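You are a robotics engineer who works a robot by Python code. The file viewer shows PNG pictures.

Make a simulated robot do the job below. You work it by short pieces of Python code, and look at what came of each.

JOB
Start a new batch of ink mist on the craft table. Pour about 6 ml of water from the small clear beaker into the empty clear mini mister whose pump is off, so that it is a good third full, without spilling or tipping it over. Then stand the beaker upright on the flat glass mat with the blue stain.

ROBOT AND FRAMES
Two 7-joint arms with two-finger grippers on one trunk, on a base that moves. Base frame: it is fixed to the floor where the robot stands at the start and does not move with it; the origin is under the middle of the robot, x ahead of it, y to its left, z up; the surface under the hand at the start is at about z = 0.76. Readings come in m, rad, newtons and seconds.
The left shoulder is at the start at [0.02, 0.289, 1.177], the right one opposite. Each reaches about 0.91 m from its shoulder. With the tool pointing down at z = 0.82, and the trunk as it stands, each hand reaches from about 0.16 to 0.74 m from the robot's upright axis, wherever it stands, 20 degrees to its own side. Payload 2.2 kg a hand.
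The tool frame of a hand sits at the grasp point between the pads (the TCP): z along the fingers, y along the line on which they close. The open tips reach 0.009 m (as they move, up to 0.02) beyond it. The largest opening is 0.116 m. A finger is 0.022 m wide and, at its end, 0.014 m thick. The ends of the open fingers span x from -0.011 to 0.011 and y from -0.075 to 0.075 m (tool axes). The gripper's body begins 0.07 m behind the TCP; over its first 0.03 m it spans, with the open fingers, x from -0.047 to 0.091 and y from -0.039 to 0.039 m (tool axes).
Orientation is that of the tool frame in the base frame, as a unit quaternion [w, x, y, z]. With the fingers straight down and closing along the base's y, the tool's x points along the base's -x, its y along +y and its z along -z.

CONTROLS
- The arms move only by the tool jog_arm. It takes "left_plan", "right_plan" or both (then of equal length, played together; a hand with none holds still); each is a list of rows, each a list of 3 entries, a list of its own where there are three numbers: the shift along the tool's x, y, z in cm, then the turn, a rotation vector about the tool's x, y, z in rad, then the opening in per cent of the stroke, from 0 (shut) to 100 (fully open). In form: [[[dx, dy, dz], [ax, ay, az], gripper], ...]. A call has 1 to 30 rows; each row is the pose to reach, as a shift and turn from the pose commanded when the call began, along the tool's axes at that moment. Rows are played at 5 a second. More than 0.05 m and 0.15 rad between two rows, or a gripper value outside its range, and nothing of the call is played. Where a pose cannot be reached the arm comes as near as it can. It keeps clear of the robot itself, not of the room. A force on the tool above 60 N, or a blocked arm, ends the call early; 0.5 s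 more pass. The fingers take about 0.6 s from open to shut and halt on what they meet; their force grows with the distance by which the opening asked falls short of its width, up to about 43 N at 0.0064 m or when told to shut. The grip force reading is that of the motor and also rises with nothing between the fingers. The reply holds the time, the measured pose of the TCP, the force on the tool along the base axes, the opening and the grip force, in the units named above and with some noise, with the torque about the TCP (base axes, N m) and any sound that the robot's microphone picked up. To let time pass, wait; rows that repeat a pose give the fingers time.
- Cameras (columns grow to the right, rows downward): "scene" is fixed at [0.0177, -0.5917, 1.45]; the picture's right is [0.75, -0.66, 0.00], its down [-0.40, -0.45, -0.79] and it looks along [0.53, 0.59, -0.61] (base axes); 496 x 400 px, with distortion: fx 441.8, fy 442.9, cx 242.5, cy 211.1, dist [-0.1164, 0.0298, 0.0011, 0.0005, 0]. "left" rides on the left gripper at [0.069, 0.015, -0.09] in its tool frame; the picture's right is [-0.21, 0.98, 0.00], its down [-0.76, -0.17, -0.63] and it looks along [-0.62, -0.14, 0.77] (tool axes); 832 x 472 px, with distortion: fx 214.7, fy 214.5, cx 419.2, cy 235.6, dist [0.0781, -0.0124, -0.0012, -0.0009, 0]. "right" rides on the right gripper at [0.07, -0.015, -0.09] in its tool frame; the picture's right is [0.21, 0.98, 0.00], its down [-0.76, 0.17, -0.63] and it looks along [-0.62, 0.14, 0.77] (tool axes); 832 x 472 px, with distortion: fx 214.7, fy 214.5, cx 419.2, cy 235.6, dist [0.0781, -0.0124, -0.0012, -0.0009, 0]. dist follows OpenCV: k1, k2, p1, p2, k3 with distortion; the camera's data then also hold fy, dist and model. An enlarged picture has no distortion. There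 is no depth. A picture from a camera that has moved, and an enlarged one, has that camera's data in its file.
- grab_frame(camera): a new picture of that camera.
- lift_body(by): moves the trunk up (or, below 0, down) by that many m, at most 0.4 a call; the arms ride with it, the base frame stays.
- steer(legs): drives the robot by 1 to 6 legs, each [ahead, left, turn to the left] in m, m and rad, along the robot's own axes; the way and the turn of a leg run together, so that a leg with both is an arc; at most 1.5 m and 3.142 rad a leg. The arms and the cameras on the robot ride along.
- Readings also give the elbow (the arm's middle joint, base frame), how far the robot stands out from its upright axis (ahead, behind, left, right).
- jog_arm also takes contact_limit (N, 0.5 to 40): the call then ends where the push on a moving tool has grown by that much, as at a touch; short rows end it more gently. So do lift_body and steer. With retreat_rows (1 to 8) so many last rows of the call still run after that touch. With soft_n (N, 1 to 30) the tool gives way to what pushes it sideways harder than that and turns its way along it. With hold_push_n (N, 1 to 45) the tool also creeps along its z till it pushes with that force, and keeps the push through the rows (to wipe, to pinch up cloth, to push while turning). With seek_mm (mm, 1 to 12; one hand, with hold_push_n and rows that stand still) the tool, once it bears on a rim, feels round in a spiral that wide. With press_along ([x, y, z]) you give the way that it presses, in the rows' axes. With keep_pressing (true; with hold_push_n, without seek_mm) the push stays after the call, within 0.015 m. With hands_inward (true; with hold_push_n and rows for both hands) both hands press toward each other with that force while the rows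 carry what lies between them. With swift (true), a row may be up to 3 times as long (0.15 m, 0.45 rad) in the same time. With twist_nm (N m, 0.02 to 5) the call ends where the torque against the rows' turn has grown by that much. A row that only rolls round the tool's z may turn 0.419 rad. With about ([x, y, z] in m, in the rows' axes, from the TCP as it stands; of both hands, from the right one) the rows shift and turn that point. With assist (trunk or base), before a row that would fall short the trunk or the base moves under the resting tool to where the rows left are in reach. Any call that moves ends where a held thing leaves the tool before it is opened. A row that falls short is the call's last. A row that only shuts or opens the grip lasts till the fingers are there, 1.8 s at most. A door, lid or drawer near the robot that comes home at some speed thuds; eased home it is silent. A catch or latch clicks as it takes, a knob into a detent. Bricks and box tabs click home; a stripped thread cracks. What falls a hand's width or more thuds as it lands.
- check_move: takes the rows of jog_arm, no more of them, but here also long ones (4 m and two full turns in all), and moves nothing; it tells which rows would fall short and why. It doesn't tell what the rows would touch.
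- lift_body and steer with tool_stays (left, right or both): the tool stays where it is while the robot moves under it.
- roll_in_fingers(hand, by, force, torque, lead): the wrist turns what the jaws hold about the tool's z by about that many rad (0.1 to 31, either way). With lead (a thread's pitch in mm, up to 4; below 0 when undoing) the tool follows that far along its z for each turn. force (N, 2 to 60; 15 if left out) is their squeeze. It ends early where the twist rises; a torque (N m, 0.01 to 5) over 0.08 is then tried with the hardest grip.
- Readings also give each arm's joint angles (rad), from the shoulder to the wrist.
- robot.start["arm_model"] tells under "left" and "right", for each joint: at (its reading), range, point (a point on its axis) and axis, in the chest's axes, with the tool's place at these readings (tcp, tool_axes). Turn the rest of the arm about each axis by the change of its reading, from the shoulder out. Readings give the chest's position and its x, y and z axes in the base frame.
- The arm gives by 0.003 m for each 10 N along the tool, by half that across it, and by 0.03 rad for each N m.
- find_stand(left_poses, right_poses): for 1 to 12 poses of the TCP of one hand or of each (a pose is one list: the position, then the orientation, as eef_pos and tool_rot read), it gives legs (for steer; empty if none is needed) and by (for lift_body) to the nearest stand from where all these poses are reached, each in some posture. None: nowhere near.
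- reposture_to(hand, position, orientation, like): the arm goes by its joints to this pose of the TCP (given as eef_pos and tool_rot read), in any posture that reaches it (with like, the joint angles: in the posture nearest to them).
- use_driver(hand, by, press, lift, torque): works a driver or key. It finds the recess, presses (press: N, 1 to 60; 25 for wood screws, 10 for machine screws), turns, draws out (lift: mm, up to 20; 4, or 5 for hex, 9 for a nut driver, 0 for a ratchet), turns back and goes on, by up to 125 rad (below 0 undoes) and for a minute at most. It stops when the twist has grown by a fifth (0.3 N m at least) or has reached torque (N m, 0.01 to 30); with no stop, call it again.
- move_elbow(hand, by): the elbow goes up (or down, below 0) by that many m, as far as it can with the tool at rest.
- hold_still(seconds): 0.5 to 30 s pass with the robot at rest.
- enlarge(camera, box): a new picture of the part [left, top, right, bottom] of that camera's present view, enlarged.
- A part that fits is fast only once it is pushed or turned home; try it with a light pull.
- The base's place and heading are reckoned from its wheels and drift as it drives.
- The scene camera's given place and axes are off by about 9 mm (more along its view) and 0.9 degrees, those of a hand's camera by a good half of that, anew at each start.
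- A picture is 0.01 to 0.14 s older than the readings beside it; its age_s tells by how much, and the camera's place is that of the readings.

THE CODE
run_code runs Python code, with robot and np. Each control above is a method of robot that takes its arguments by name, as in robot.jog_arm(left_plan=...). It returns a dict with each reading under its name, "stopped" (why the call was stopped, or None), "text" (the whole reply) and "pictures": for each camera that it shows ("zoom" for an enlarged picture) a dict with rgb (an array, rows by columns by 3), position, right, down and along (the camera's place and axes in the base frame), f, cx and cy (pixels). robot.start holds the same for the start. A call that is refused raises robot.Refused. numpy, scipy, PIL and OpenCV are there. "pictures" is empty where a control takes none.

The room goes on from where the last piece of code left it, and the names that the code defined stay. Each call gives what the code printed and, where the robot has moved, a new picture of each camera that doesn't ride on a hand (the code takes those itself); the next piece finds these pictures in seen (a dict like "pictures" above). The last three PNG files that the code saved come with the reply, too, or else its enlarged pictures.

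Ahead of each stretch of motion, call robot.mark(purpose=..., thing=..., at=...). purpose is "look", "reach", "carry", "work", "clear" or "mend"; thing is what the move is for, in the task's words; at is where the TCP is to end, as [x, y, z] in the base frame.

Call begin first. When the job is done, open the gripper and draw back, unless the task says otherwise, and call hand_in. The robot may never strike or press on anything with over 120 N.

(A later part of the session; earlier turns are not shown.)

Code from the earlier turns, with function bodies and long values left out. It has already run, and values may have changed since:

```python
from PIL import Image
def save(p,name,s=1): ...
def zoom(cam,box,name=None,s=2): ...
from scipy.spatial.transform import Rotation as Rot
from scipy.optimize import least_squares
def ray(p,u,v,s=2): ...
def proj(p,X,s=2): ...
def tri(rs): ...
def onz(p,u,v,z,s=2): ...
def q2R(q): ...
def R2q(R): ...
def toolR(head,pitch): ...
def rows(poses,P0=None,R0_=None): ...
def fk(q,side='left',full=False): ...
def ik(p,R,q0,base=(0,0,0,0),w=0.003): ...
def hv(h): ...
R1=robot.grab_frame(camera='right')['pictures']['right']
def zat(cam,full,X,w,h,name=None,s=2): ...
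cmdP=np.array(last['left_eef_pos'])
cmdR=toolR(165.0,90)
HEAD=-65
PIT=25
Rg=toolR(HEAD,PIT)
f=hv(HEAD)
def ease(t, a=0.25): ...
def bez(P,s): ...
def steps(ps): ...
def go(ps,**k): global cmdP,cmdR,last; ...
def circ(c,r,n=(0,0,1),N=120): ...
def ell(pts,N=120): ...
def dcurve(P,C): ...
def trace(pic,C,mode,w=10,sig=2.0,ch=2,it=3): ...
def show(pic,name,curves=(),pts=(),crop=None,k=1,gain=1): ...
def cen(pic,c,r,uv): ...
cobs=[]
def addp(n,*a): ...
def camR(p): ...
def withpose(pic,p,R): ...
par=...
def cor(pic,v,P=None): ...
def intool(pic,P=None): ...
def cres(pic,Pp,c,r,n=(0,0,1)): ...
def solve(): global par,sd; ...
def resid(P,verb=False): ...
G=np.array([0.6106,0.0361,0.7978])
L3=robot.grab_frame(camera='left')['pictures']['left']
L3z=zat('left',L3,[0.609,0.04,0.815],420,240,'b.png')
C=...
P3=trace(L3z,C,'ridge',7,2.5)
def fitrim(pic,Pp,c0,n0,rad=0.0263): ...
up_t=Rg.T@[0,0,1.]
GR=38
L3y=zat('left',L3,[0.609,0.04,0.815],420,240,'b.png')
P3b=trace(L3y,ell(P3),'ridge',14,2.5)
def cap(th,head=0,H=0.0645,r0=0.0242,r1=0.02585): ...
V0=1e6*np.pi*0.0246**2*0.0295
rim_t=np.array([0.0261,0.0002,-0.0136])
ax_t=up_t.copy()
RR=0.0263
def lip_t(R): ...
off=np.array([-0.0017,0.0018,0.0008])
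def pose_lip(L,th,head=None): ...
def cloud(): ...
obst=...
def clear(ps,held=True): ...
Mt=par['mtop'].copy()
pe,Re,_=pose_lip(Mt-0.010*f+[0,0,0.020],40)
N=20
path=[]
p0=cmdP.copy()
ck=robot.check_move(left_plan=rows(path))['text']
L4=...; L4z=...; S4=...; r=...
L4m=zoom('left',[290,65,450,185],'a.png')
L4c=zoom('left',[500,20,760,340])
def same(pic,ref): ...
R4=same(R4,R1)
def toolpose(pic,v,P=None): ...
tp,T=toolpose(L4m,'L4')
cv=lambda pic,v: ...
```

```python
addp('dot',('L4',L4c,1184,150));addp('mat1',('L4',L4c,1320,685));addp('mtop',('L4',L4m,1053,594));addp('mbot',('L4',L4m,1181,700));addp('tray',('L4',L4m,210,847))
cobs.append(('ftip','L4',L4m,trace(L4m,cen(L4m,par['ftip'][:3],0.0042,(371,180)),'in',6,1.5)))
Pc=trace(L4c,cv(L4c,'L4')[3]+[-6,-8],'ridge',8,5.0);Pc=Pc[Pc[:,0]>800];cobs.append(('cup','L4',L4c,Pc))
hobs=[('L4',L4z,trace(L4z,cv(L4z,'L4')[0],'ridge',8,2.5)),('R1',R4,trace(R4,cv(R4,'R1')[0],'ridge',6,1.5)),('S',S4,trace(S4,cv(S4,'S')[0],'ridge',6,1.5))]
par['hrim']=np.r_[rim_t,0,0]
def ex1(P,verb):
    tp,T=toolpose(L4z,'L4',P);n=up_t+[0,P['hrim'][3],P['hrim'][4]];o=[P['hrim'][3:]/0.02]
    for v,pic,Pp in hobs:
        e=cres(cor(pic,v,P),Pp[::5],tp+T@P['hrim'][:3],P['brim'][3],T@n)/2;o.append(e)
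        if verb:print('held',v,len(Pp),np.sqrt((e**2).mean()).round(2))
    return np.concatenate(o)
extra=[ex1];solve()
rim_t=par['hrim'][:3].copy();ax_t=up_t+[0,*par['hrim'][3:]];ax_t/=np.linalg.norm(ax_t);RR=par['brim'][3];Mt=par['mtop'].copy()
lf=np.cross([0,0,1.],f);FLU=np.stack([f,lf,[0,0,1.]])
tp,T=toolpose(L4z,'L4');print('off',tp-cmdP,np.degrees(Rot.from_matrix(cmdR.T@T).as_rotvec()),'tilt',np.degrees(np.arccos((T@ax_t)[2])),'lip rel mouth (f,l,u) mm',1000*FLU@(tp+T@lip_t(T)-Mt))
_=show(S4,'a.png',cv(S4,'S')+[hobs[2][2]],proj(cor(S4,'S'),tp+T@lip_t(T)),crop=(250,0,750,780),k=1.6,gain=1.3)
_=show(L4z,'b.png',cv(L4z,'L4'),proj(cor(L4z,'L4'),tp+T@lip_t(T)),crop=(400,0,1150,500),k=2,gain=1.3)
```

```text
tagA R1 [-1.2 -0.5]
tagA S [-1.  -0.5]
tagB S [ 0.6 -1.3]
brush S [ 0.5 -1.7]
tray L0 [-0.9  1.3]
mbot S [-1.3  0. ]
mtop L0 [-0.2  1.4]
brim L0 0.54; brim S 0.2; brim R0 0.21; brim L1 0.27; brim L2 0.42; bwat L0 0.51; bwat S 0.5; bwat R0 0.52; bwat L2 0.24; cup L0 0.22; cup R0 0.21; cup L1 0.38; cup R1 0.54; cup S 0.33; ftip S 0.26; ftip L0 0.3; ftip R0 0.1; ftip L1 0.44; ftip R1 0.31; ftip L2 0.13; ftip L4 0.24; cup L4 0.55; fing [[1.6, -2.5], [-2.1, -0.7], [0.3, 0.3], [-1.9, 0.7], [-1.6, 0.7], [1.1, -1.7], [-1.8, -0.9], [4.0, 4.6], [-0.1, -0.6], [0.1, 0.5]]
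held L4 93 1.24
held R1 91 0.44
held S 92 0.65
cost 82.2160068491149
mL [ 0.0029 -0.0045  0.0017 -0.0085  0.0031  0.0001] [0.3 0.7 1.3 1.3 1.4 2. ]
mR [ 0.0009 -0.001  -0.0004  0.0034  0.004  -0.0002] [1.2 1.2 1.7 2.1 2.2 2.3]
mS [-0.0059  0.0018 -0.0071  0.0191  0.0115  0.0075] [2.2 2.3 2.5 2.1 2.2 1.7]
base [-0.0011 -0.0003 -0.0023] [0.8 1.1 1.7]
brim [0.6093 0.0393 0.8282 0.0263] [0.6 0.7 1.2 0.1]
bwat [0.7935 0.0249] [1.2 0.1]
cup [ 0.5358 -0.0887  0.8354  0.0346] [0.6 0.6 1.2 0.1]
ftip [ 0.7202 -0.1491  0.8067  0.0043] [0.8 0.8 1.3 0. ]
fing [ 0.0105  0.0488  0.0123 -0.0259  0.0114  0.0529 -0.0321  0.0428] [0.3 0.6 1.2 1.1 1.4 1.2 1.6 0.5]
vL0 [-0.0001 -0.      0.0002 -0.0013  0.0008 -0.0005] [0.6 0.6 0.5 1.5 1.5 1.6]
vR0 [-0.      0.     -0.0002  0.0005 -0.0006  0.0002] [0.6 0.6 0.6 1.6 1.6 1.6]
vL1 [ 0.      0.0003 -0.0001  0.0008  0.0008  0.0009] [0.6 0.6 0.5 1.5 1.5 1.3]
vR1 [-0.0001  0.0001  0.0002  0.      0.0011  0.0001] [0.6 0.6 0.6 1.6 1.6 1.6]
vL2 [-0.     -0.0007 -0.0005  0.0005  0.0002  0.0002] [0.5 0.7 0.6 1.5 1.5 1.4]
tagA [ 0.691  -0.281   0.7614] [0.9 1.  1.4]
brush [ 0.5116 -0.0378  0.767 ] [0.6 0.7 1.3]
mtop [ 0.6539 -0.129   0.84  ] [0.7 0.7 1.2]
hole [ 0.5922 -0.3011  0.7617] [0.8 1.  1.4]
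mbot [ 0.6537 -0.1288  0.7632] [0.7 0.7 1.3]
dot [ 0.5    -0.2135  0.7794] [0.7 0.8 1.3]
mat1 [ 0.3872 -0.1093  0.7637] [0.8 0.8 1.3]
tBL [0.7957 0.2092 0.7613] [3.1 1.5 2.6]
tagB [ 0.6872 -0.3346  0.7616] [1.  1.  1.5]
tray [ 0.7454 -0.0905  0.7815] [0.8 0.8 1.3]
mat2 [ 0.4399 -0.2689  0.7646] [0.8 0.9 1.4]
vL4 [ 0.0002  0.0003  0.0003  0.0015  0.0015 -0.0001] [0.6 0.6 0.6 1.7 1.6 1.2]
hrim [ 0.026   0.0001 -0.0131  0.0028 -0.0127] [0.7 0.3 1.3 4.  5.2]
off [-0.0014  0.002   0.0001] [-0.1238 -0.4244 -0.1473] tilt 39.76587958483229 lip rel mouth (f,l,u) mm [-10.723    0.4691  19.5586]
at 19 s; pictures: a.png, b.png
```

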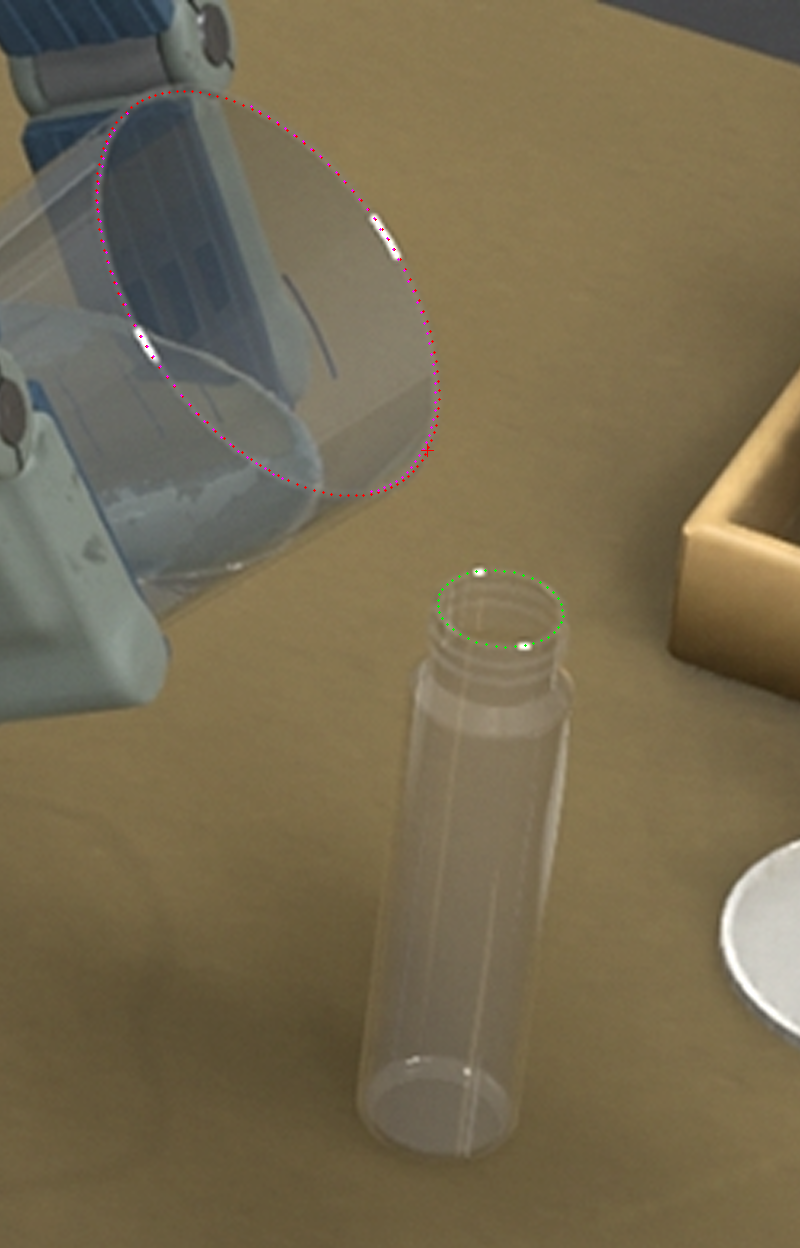

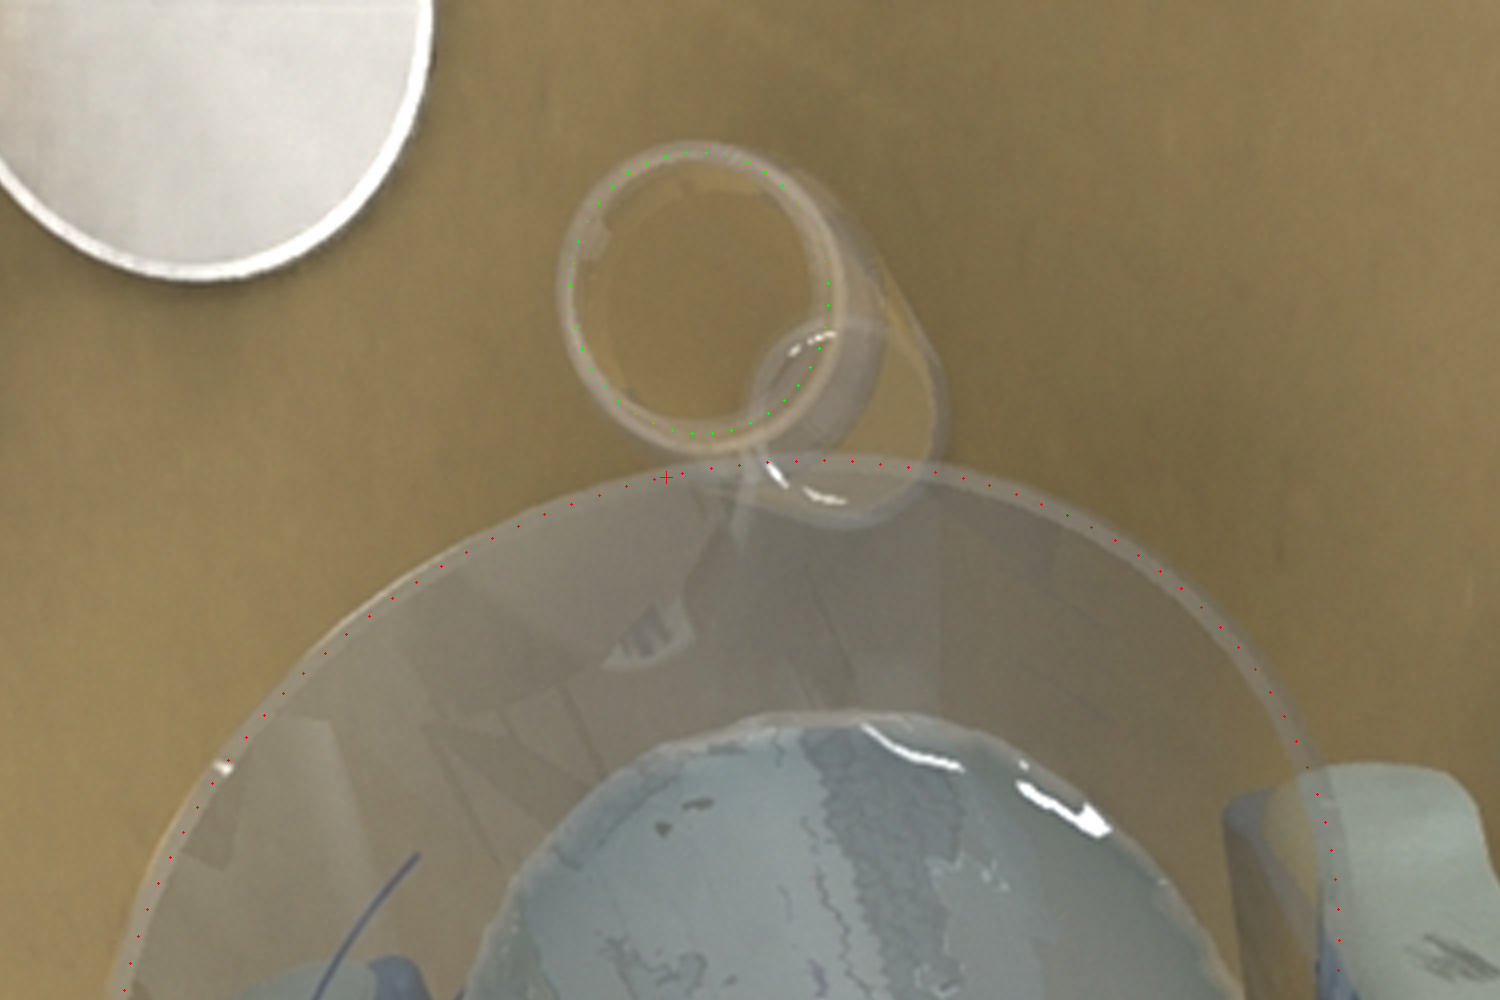

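```python
# reference rings for quick localisation from the left camera
def fitring(pic,v,Pp,z,c0,r0):
    cam=cor(pic,v);s=least_squares(lambda x:cres(cam,Pp,[x[0],x[1],z],x[2]),[c0[0],c0[1],r0],x_scale=0.001,loss='soft_l1');return np.array([s.x[0],s.x[1],z,s.x[2]]),np.sqrt((s.fun**2).mean())
Pm=trace(L4m,ell([(1050,461),(930,590),(1065,731),(1180,605),(965,500),(1140,500),(970,690),(1150,695)]),'out',6,2.0)
mring,e=fitring(L4m,'L4',Pm,Mt[2],Mt,0.008);print(mring,e,len(Pm))
Pf=trace(L4m,ell([(590,86),(393,320),(625,574),(817,345),(750,160),(470,505),(770,505),(500,110)]),'ridge',8,3.5)
fring,e=fitring(L4m,'L4',Pf,0.7630,par['ftip'],0.0225);print(fring,e,len(Pf))
off=tp-cmdP
obst['mister']=(Mt[0],Mt[1],0.0083,Mt[2])
L0_=tp+T@lip_t(T)
LIP=Mt+FLU.T@[-0.002,0,0.0083]
N=10;path=[]
Ls=cmdP+off+cmdR@lip_t(cmdR)
for i in range(1,N+1):
    s=ease(i/N,0.45);path.append(pose_lip(Ls+(LIP-Ls)*s,40+12*s))
print(steps(path),clear(path),1000*FLU@(Ls-Mt))
robot.mark(purpose='work',thing='pour water from the small clear beaker into the empty mini mister',at=pose_lip(LIP,58)[0].tolist())
r=go(path);TH=52
SB=[285,205,345,265]
u,v=proj(cor(R1,'R1'),[0.653,-0.127,0.822],1)[0];RB=[int(u-25),int(v-25),int(u+25),int(v+25)]
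LB=[310,115,460,245]
def pics():
    return zoom('scene',SB),zoom('left',LB),same(zoom('right',RB),R1)
def locate(S,L,R,verb=True):
    P=dict(par);P['vLx']=par['vL4'].copy();tp,T=toolpose(L,'Lx',P);ob=[]
    for pic,v,c,rr,n,mode,w,sg,held in [(L,'Lx',fring[:3],fring[3],(0,0,1),'ridge',25,3.5,0),(R,'R1',tp+T@rim_t,RR,T@ax_t,'ridge',8,1.5,1),(S,'S',tp+T@rim_t,RR,T@ax_t,'ridge',7,1.5,1),(L,'Lx',par['ftip'][:3],par['ftip'][3],(0,0,1),'in',25,1.5,0)]:
        try: ob.append((pic,v,c,rr,held,trace(pic,proj(cor(pic,v,P),circ(c,rr,n)),mode,w,sg)[::3]))
        except Exception as ex: print('trace failed',v)
    def rs(x):
        P['vLx']=x;tp,T=toolpose(L,'Lx',P);o=[(x-par['vL4'])/np.r_[[.0007]*3,[.002]*3]]
        for pic,v,c,rr,held,Pp in ob:o.append(cres(cor(pic,v,P),Pp,tp+T@rim_t if held else c,rr,T@ax_t if held else (0,0,1))/2)
        rs.o=o;return np.concatenate(o)
    s=least_squares(rs,P['vLx'],x_scale=0.001,loss='soft_l1');rs(s.x);tp,T=toolpose(L,'Lx',P)
    par_x=s.x;lip=tp+T@lip_t(T)
    print('rms',[round(float(np.sqrt((o**2).mean())),2) for o in rs.o],'tilt %.2f'%np.degrees(np.arccos((T@ax_t)[2])),'lip rel mouth',(1000*FLU@(lip-Mt)).round(1),'off',(1000*(tp-cmdP)).round(1))
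    return P,tp,T,lip
S5,L5,R5=pics();P5,tp,T,lip=locate(S5,L5,R5)
def view(S,L,R,P=None,lip=None):
    mk=lambda pic,v:() if P is None else proj(cor(pic,v,P),[lip,[lip[0],lip[1],Mt[2]]])
    show(L,'a.png',(),mk(L,'Lx'),gain=1.2)
    a=show(S,None,(),mk(S,'S'),crop=(150,0,750,788),k=1.5,gain=1.3);b=show(R,None,(),mk(R,'R1'),crop=(560,80,1160,868),k=1.5,gain=1.3)[::-1,::-1]
    Image.fromarray(np.hstack([a,b])).save('b.png')
view(S5,L5,R5,P5,lip)
```

```text
[ 0.6537 -0.1287  0.84    0.008 ] 1.398798934440681 105
[ 0.7201 -0.1491  0.763   0.0228] 0.40852170470800925 108
[0.0017 0.0379] {'bk-table': 45.2, 'bk-cup': 29.7, 'bk-mister': 2.3, 'bk-funnel': 57.5, 'hd-cup': 23.3, 'hd-mister': 25.4, 'hd-funnel': 54.5} [-10.7677   0.2699  19.8429]
clock: 20.6
left_eef_pos: [0.6364, -0.0931, 0.8487]
left_tool_rot: [0.06, 0.838, -0.534, 0.097]
left_contact_force: [0.4, -0.1, -0.8]
left_ft_torque: [0.02, 0.01, -0.03]
left_finger_gap: 0.0471
left_grasp_force: 24.6
left_joint angles: [1.471, 0.251, 1.379, 1.154, 1.552, 1.101, 0.044]
left_elbow: [0.4548, 0.2398, 1.1349]
left joints allow a turn about the tool's z of: [2.967, -2.967]
trunk travel left (down, up): [-0.321, 0.169]
robot x, y, heading: [-0.0007, 0.0026, -0.263]
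chest position: [0.0052, -0.0024, 1.1768]
stopped None err mm [-1.7  0.8 -1.6] deg [0.17 0.09 0.03]
trace failed Lx
rms [0.95, 0.23, 0.58, 0.65] tilt 51.47 lip rel mouth [-2.4 -1.   7.9] off [-2.4  1.9 -0.3]
at 21 s; pictures: scene, a.png, b.png
```

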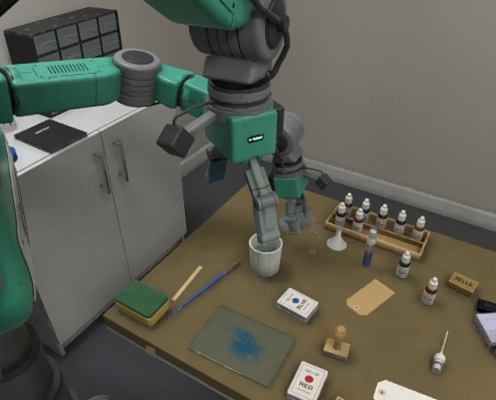

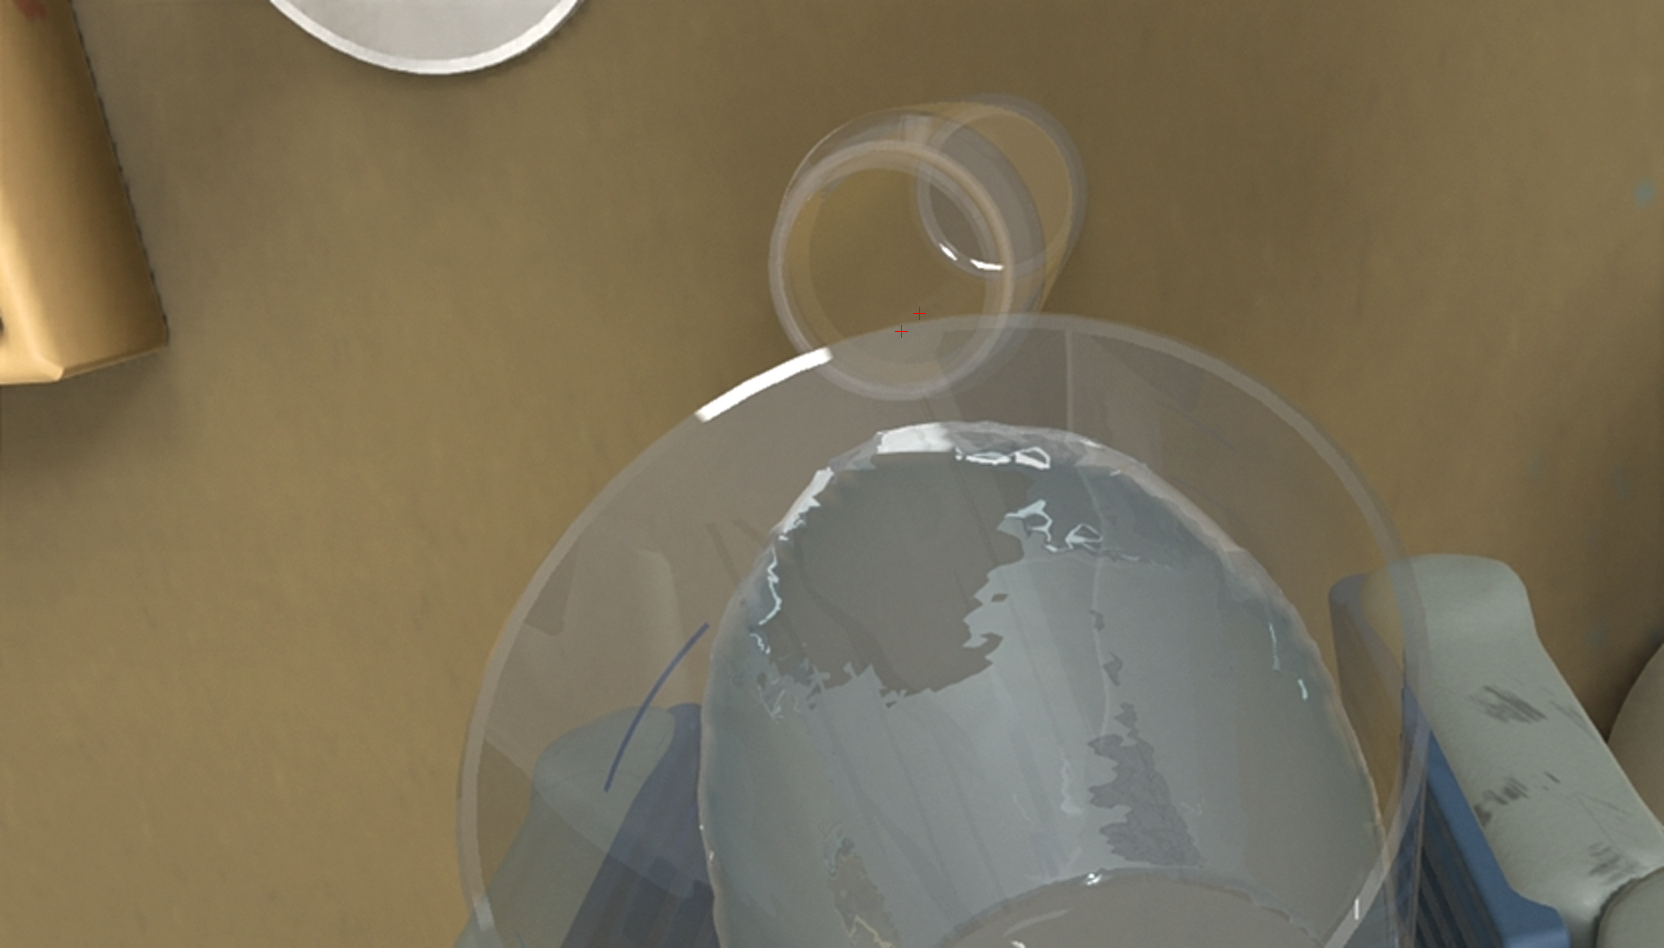

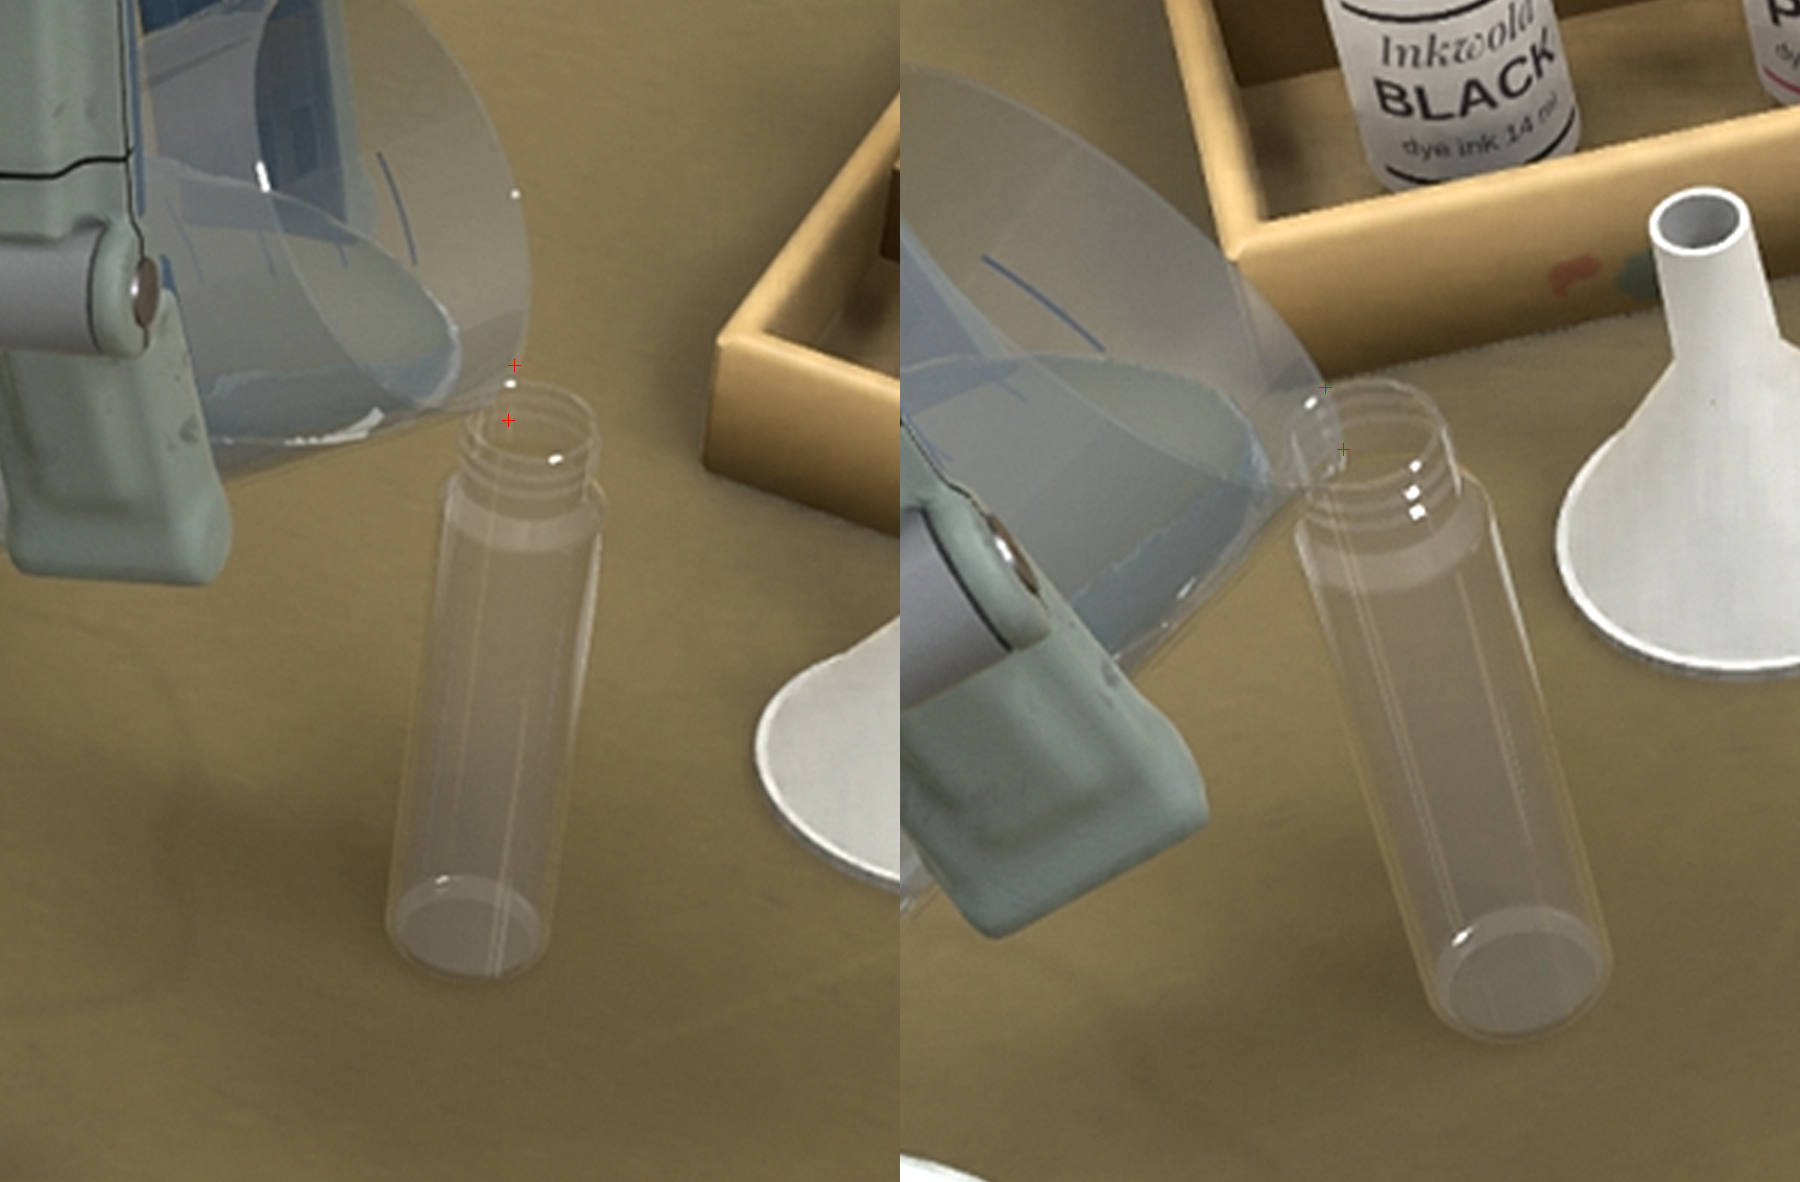

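```python
def edge_depth(L,u,v):
    o,d=ray(intool(L),u,v);ts=np.linspace(0.09,0.16,7001);X=o+ts[:,None]*d-rim_t;h=-X@ax_t;rad=np.linalg.norm(X+h[:,None]*ax_t,axis=1)
    i=np.argmin(abs(rad-(0.0258-0.025*h))+(h<-0.001));return h[i],X[i]+rim_t
from scipy.optimize import brentq
for L,uv,th in [(L5,(935,424),51.5),(L4z,(785,358),39.8)]:
    h,X=edge_depth(L,*uv);V=cap(th,-h*np.cos(np.radians(th+1.4)));print(h,X,'V',V,'onset',brentq(lambda t:cap(t)-V,40,80),'6 ml out',brentq(lambda t:cap(t)-V+6,40,80))
zb0=par['mbot'][2]
cs=lambda pic,v:[proj(cor(pic,v),circ([Mt[0],Mt[1],z],rr,N=60)) for z,rr in [(zb0+0.002,0.0087),(zb0+0.026,0.0087),(zb0+0.064,0.0087),(zb0+0.045,0.0095)]]
a=show(S5,None,cs(S5,'S'),crop=(350,220,620,700),k=2.5,gain=1.4);b=show(R5,None,cs(R5,'R1'),crop=(650,150,950,630),k=2.5,gain=1.4)[::-1,::-1]
Image.fromarray(np.hstack([a,b])).save('b.png')
```

```text
0.007760710643221999 [0.0301 0.0001 0.0133] V 47.41102064923743 onset 57.7309238642011 6 ml out 60.38663263156413
0.0176789623388116 [0.021  0.0006 0.0174] V 48.91454438464174 onset 57.07987301768636 6 ml out 59.71109568693269
at 21 s; pictures: b.png
```

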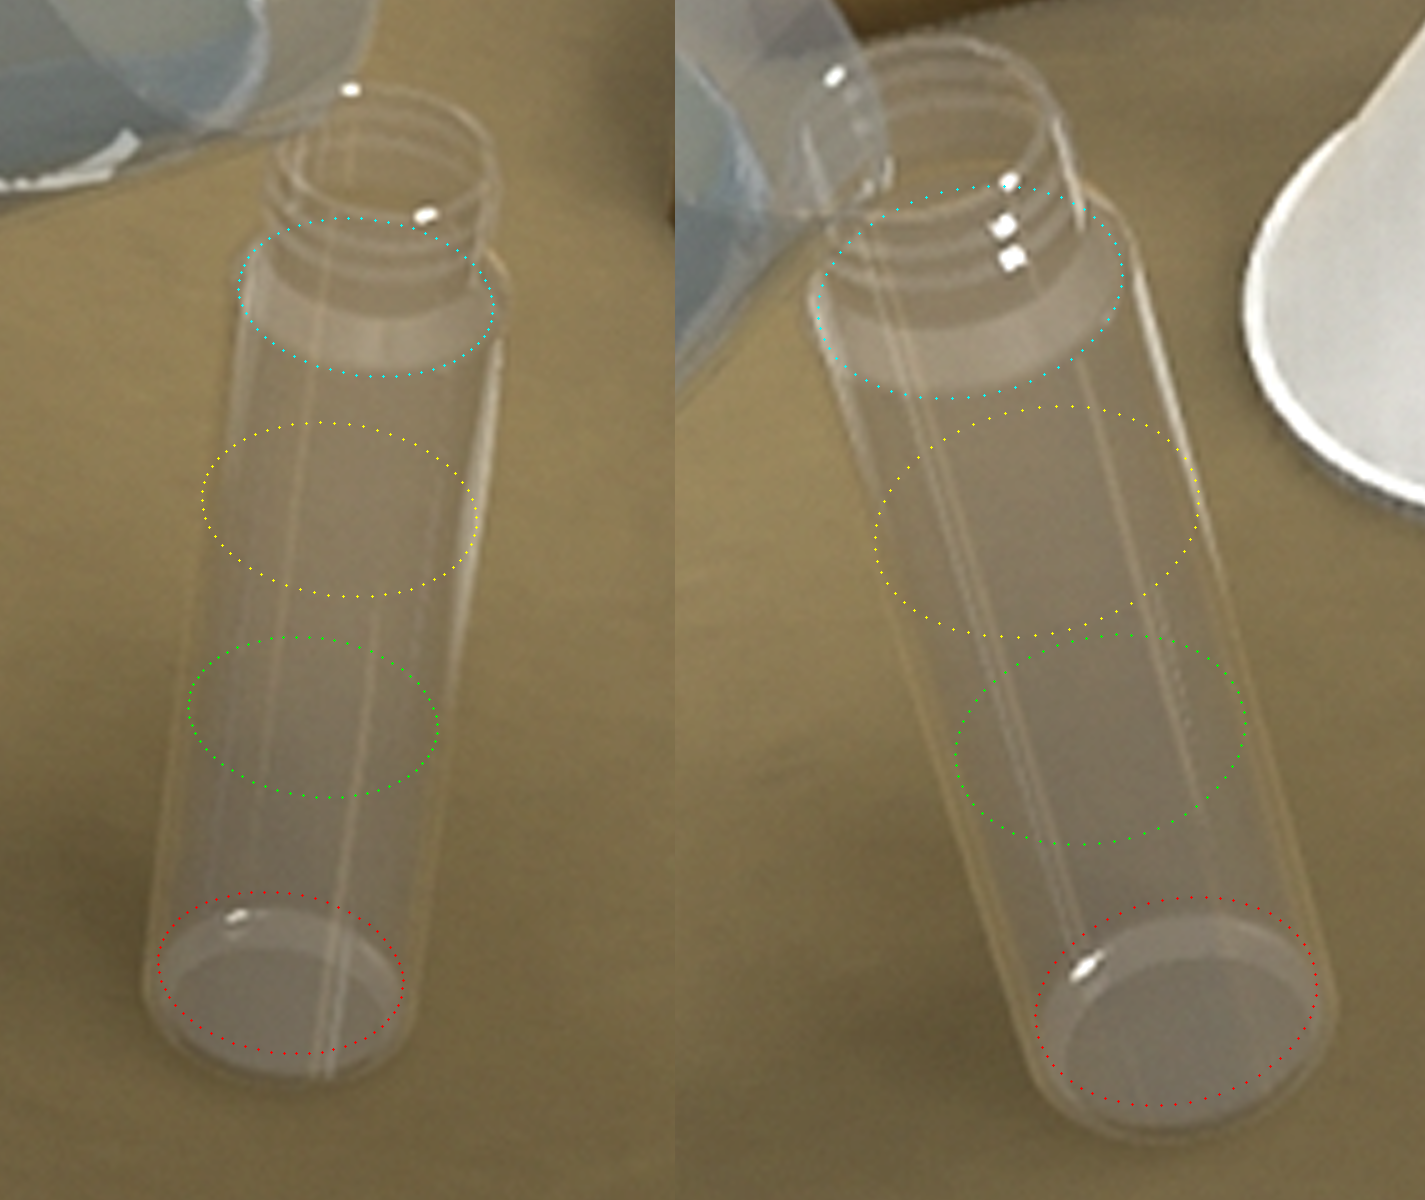

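```python
def outline(tp,T,zl,inset=0):
    n=T@ax_t;c=tp+T@rim_t;top=circ(c,0.0258-inset,n,160);bot=circ(c-n*0.0645,0.0242-inset,n,160)
    k=(top[:,2]-zl)/(top[:,2]-bot[:,2]);ok=(k>=0)&(k<=1);return (top+(bot-top)*k[:,None])[ok]
L5w=zoom('left',[290,130,540,310]);print(L5w['position'],L5['position'])
cs=lambda pic,v:[proj(cor(pic,v,P5),outline(tp,T,lip[2]-d)) for d in (0.0015,0.0045)]+[proj(cor(pic,v,P5),circ(tp+T@(rim_t-ax_t*0.0645),0.0242,T@ax_t))]
show(L5w,'a.png',cs(L5w,'Lx'),crop=(400,0,1200,900),k=1.5,gain=1.3)
S5w=zoom('scene',[270,195,350,260]);R5w=same(zat('right',R1,[0.645,-0.112,0.84],60,50),R1)
a=show(S5w,None,cs(S5w,'S'),crop=(60,60,660,560),k=1.5,gain=1.4);b=show(R5w,None,cs(R5w,'R1'),crop=(650,250,1350,750),k=1.5,gain=1.4)[::-1,::-1]
Image.fromarray(np.hstack([a,b])).save('b.png')
```

```text
[ 0.6409 -0.1421  0.9519] [ 0.6409 -0.1421  0.9519]
at 21 s; pictures: a.png, b.png
```

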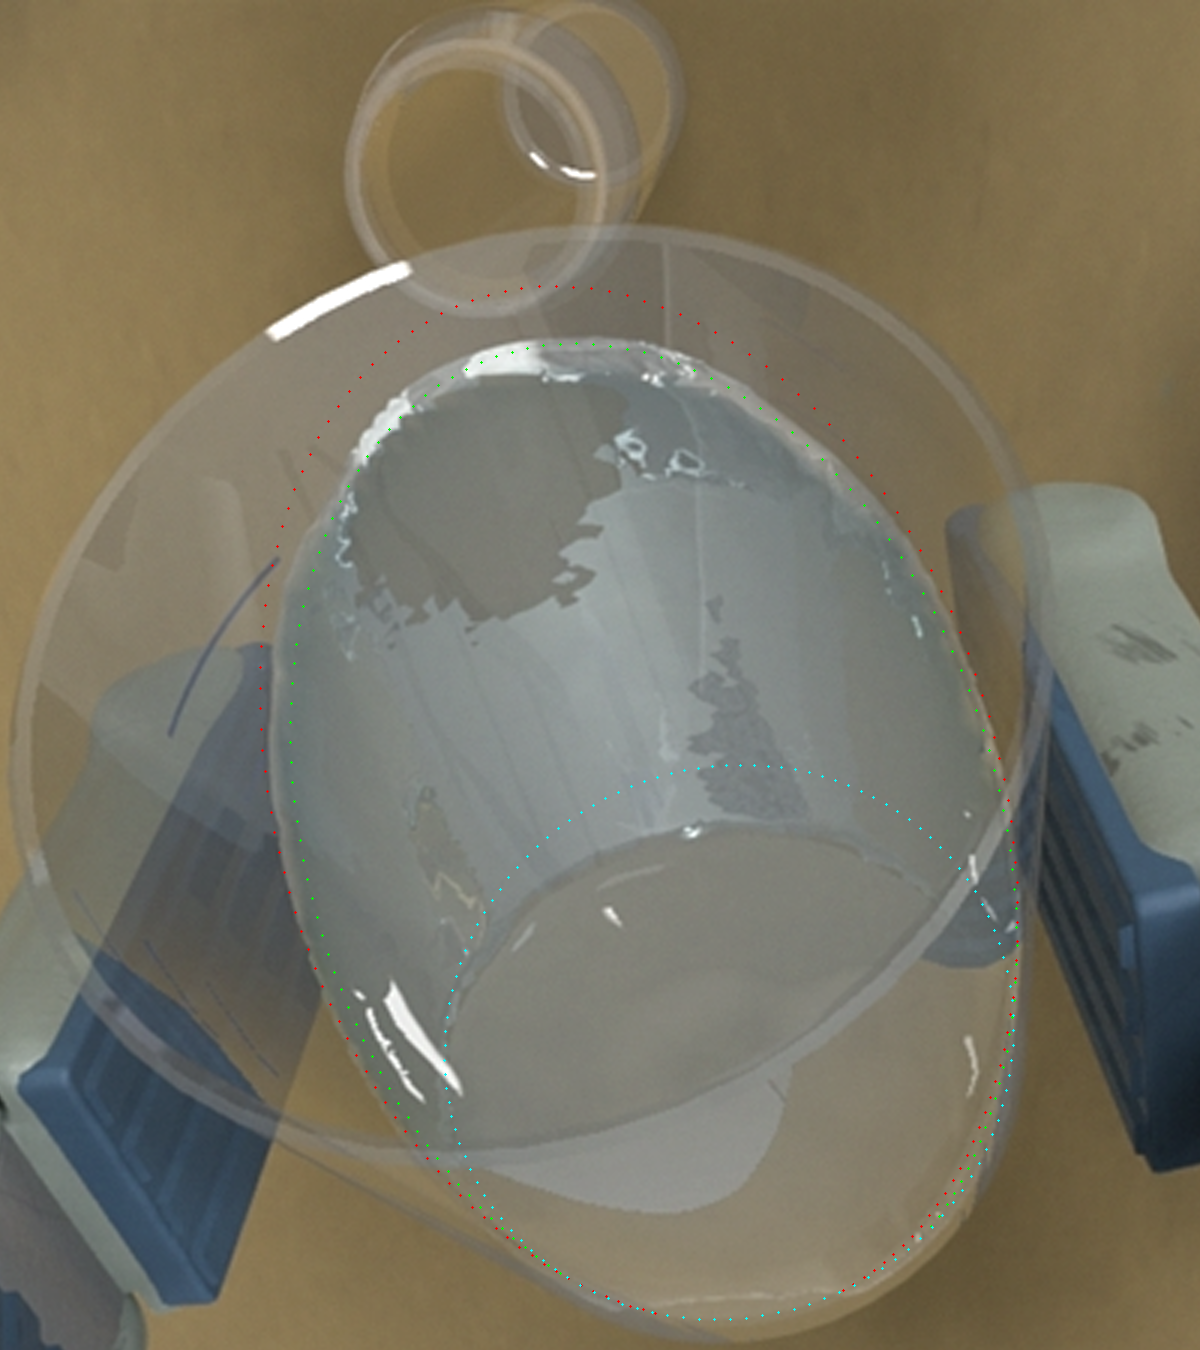

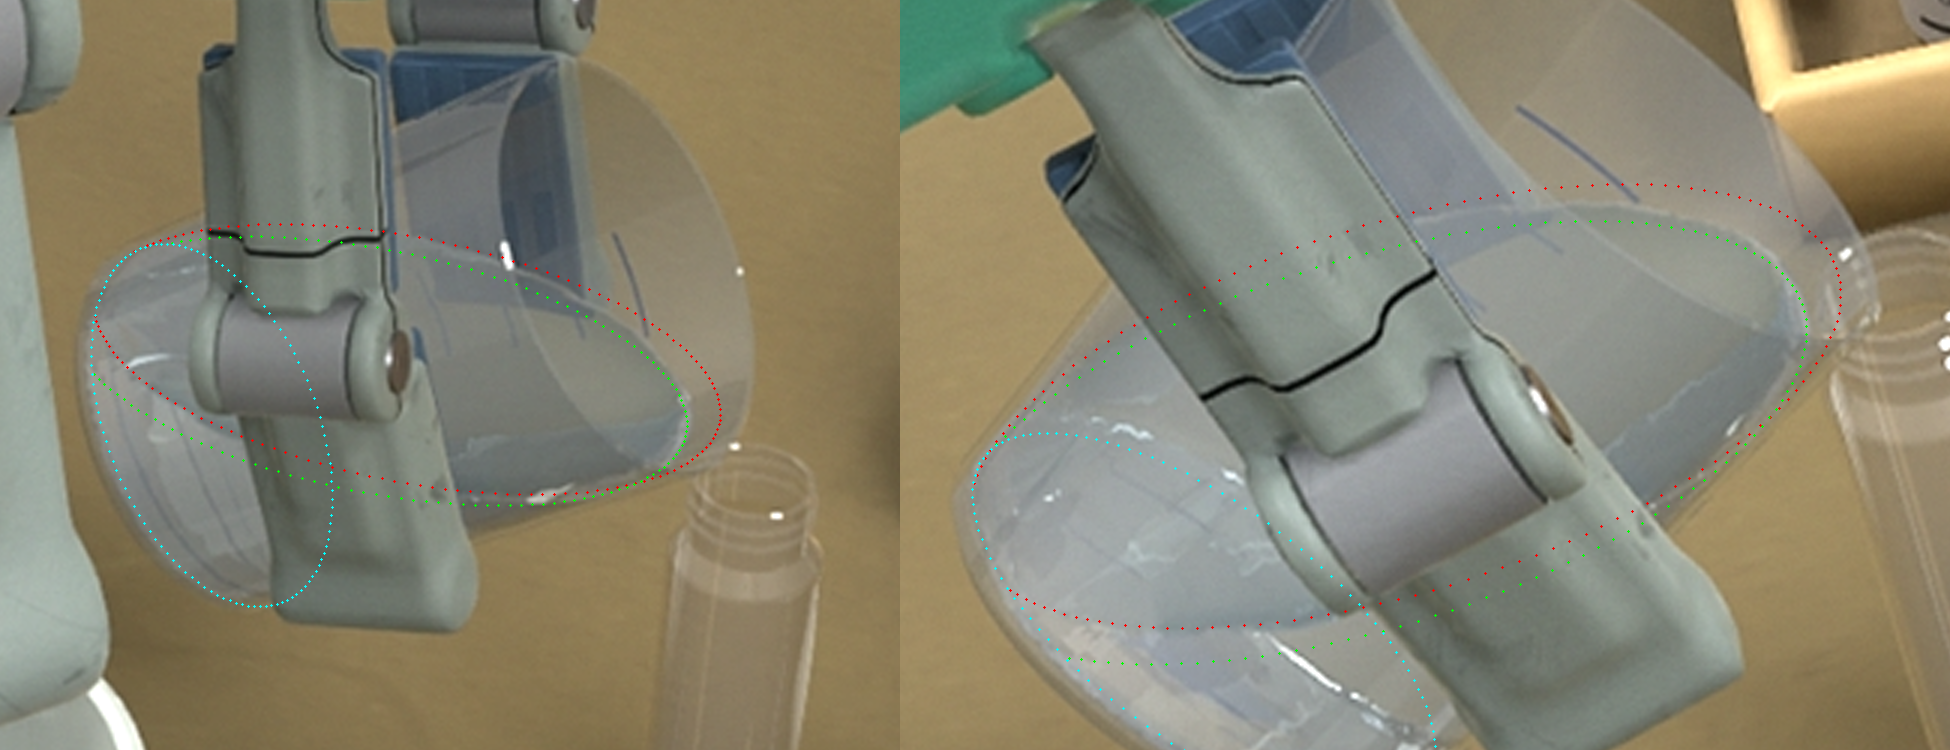

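```python
def tilt(th,n,d=(0,0,0),quiet=True):
    global TH,LIP
    L1_=LIP+FLU.T@np.array(d)/1000
    ps=[pose_lip(LIP+(L1_-LIP)*i/n,TH+(th-TH)*i/n) for i in range(1,n+1)]
    import io,contextlib
    with contextlib.redirect_stdout(io.StringIO()): r=go(ps)
    TH=th;LIP=L1_
    Rm=q2R(r['left_tool_rot'])
    print('t',r['clock'],'cmd',round(th,2),'read tilt %.2f'%np.degrees(np.arccos((Rm@ax_t)[2])),'lip',(1000*FLU@(np.array(r['left_eef_pos'])+Rm@lip_t(Rm)-Mt)).round(1),r['left_contact_force'],r['stopped'],[ (k,r[k]) for k in r if 'sound' in k or 'hear' in k])
    return r
LB=[300,75,460,235]
r=tilt(54.4,5,(0.4,0.9,0))
S6,L6,R6=pics();P6,tp,T,lip=locate(S6,L6,R6);view(S6,L6,R6,P6,lip)
```

```text
t 22.4 cmd 54.4 read tilt 53.58 lip [-2.8  0.1  9.4] [-0.5, -0.2, -0.8] None []
rms [2.32, 0.38, 2.2, 2.07, 0.64] tilt 53.55 lip rel mouth [-3.2  0.3 10.4] off [-2.4  3.2  2. ]
at 23 s; pictures: scene, a.png, b.png
```

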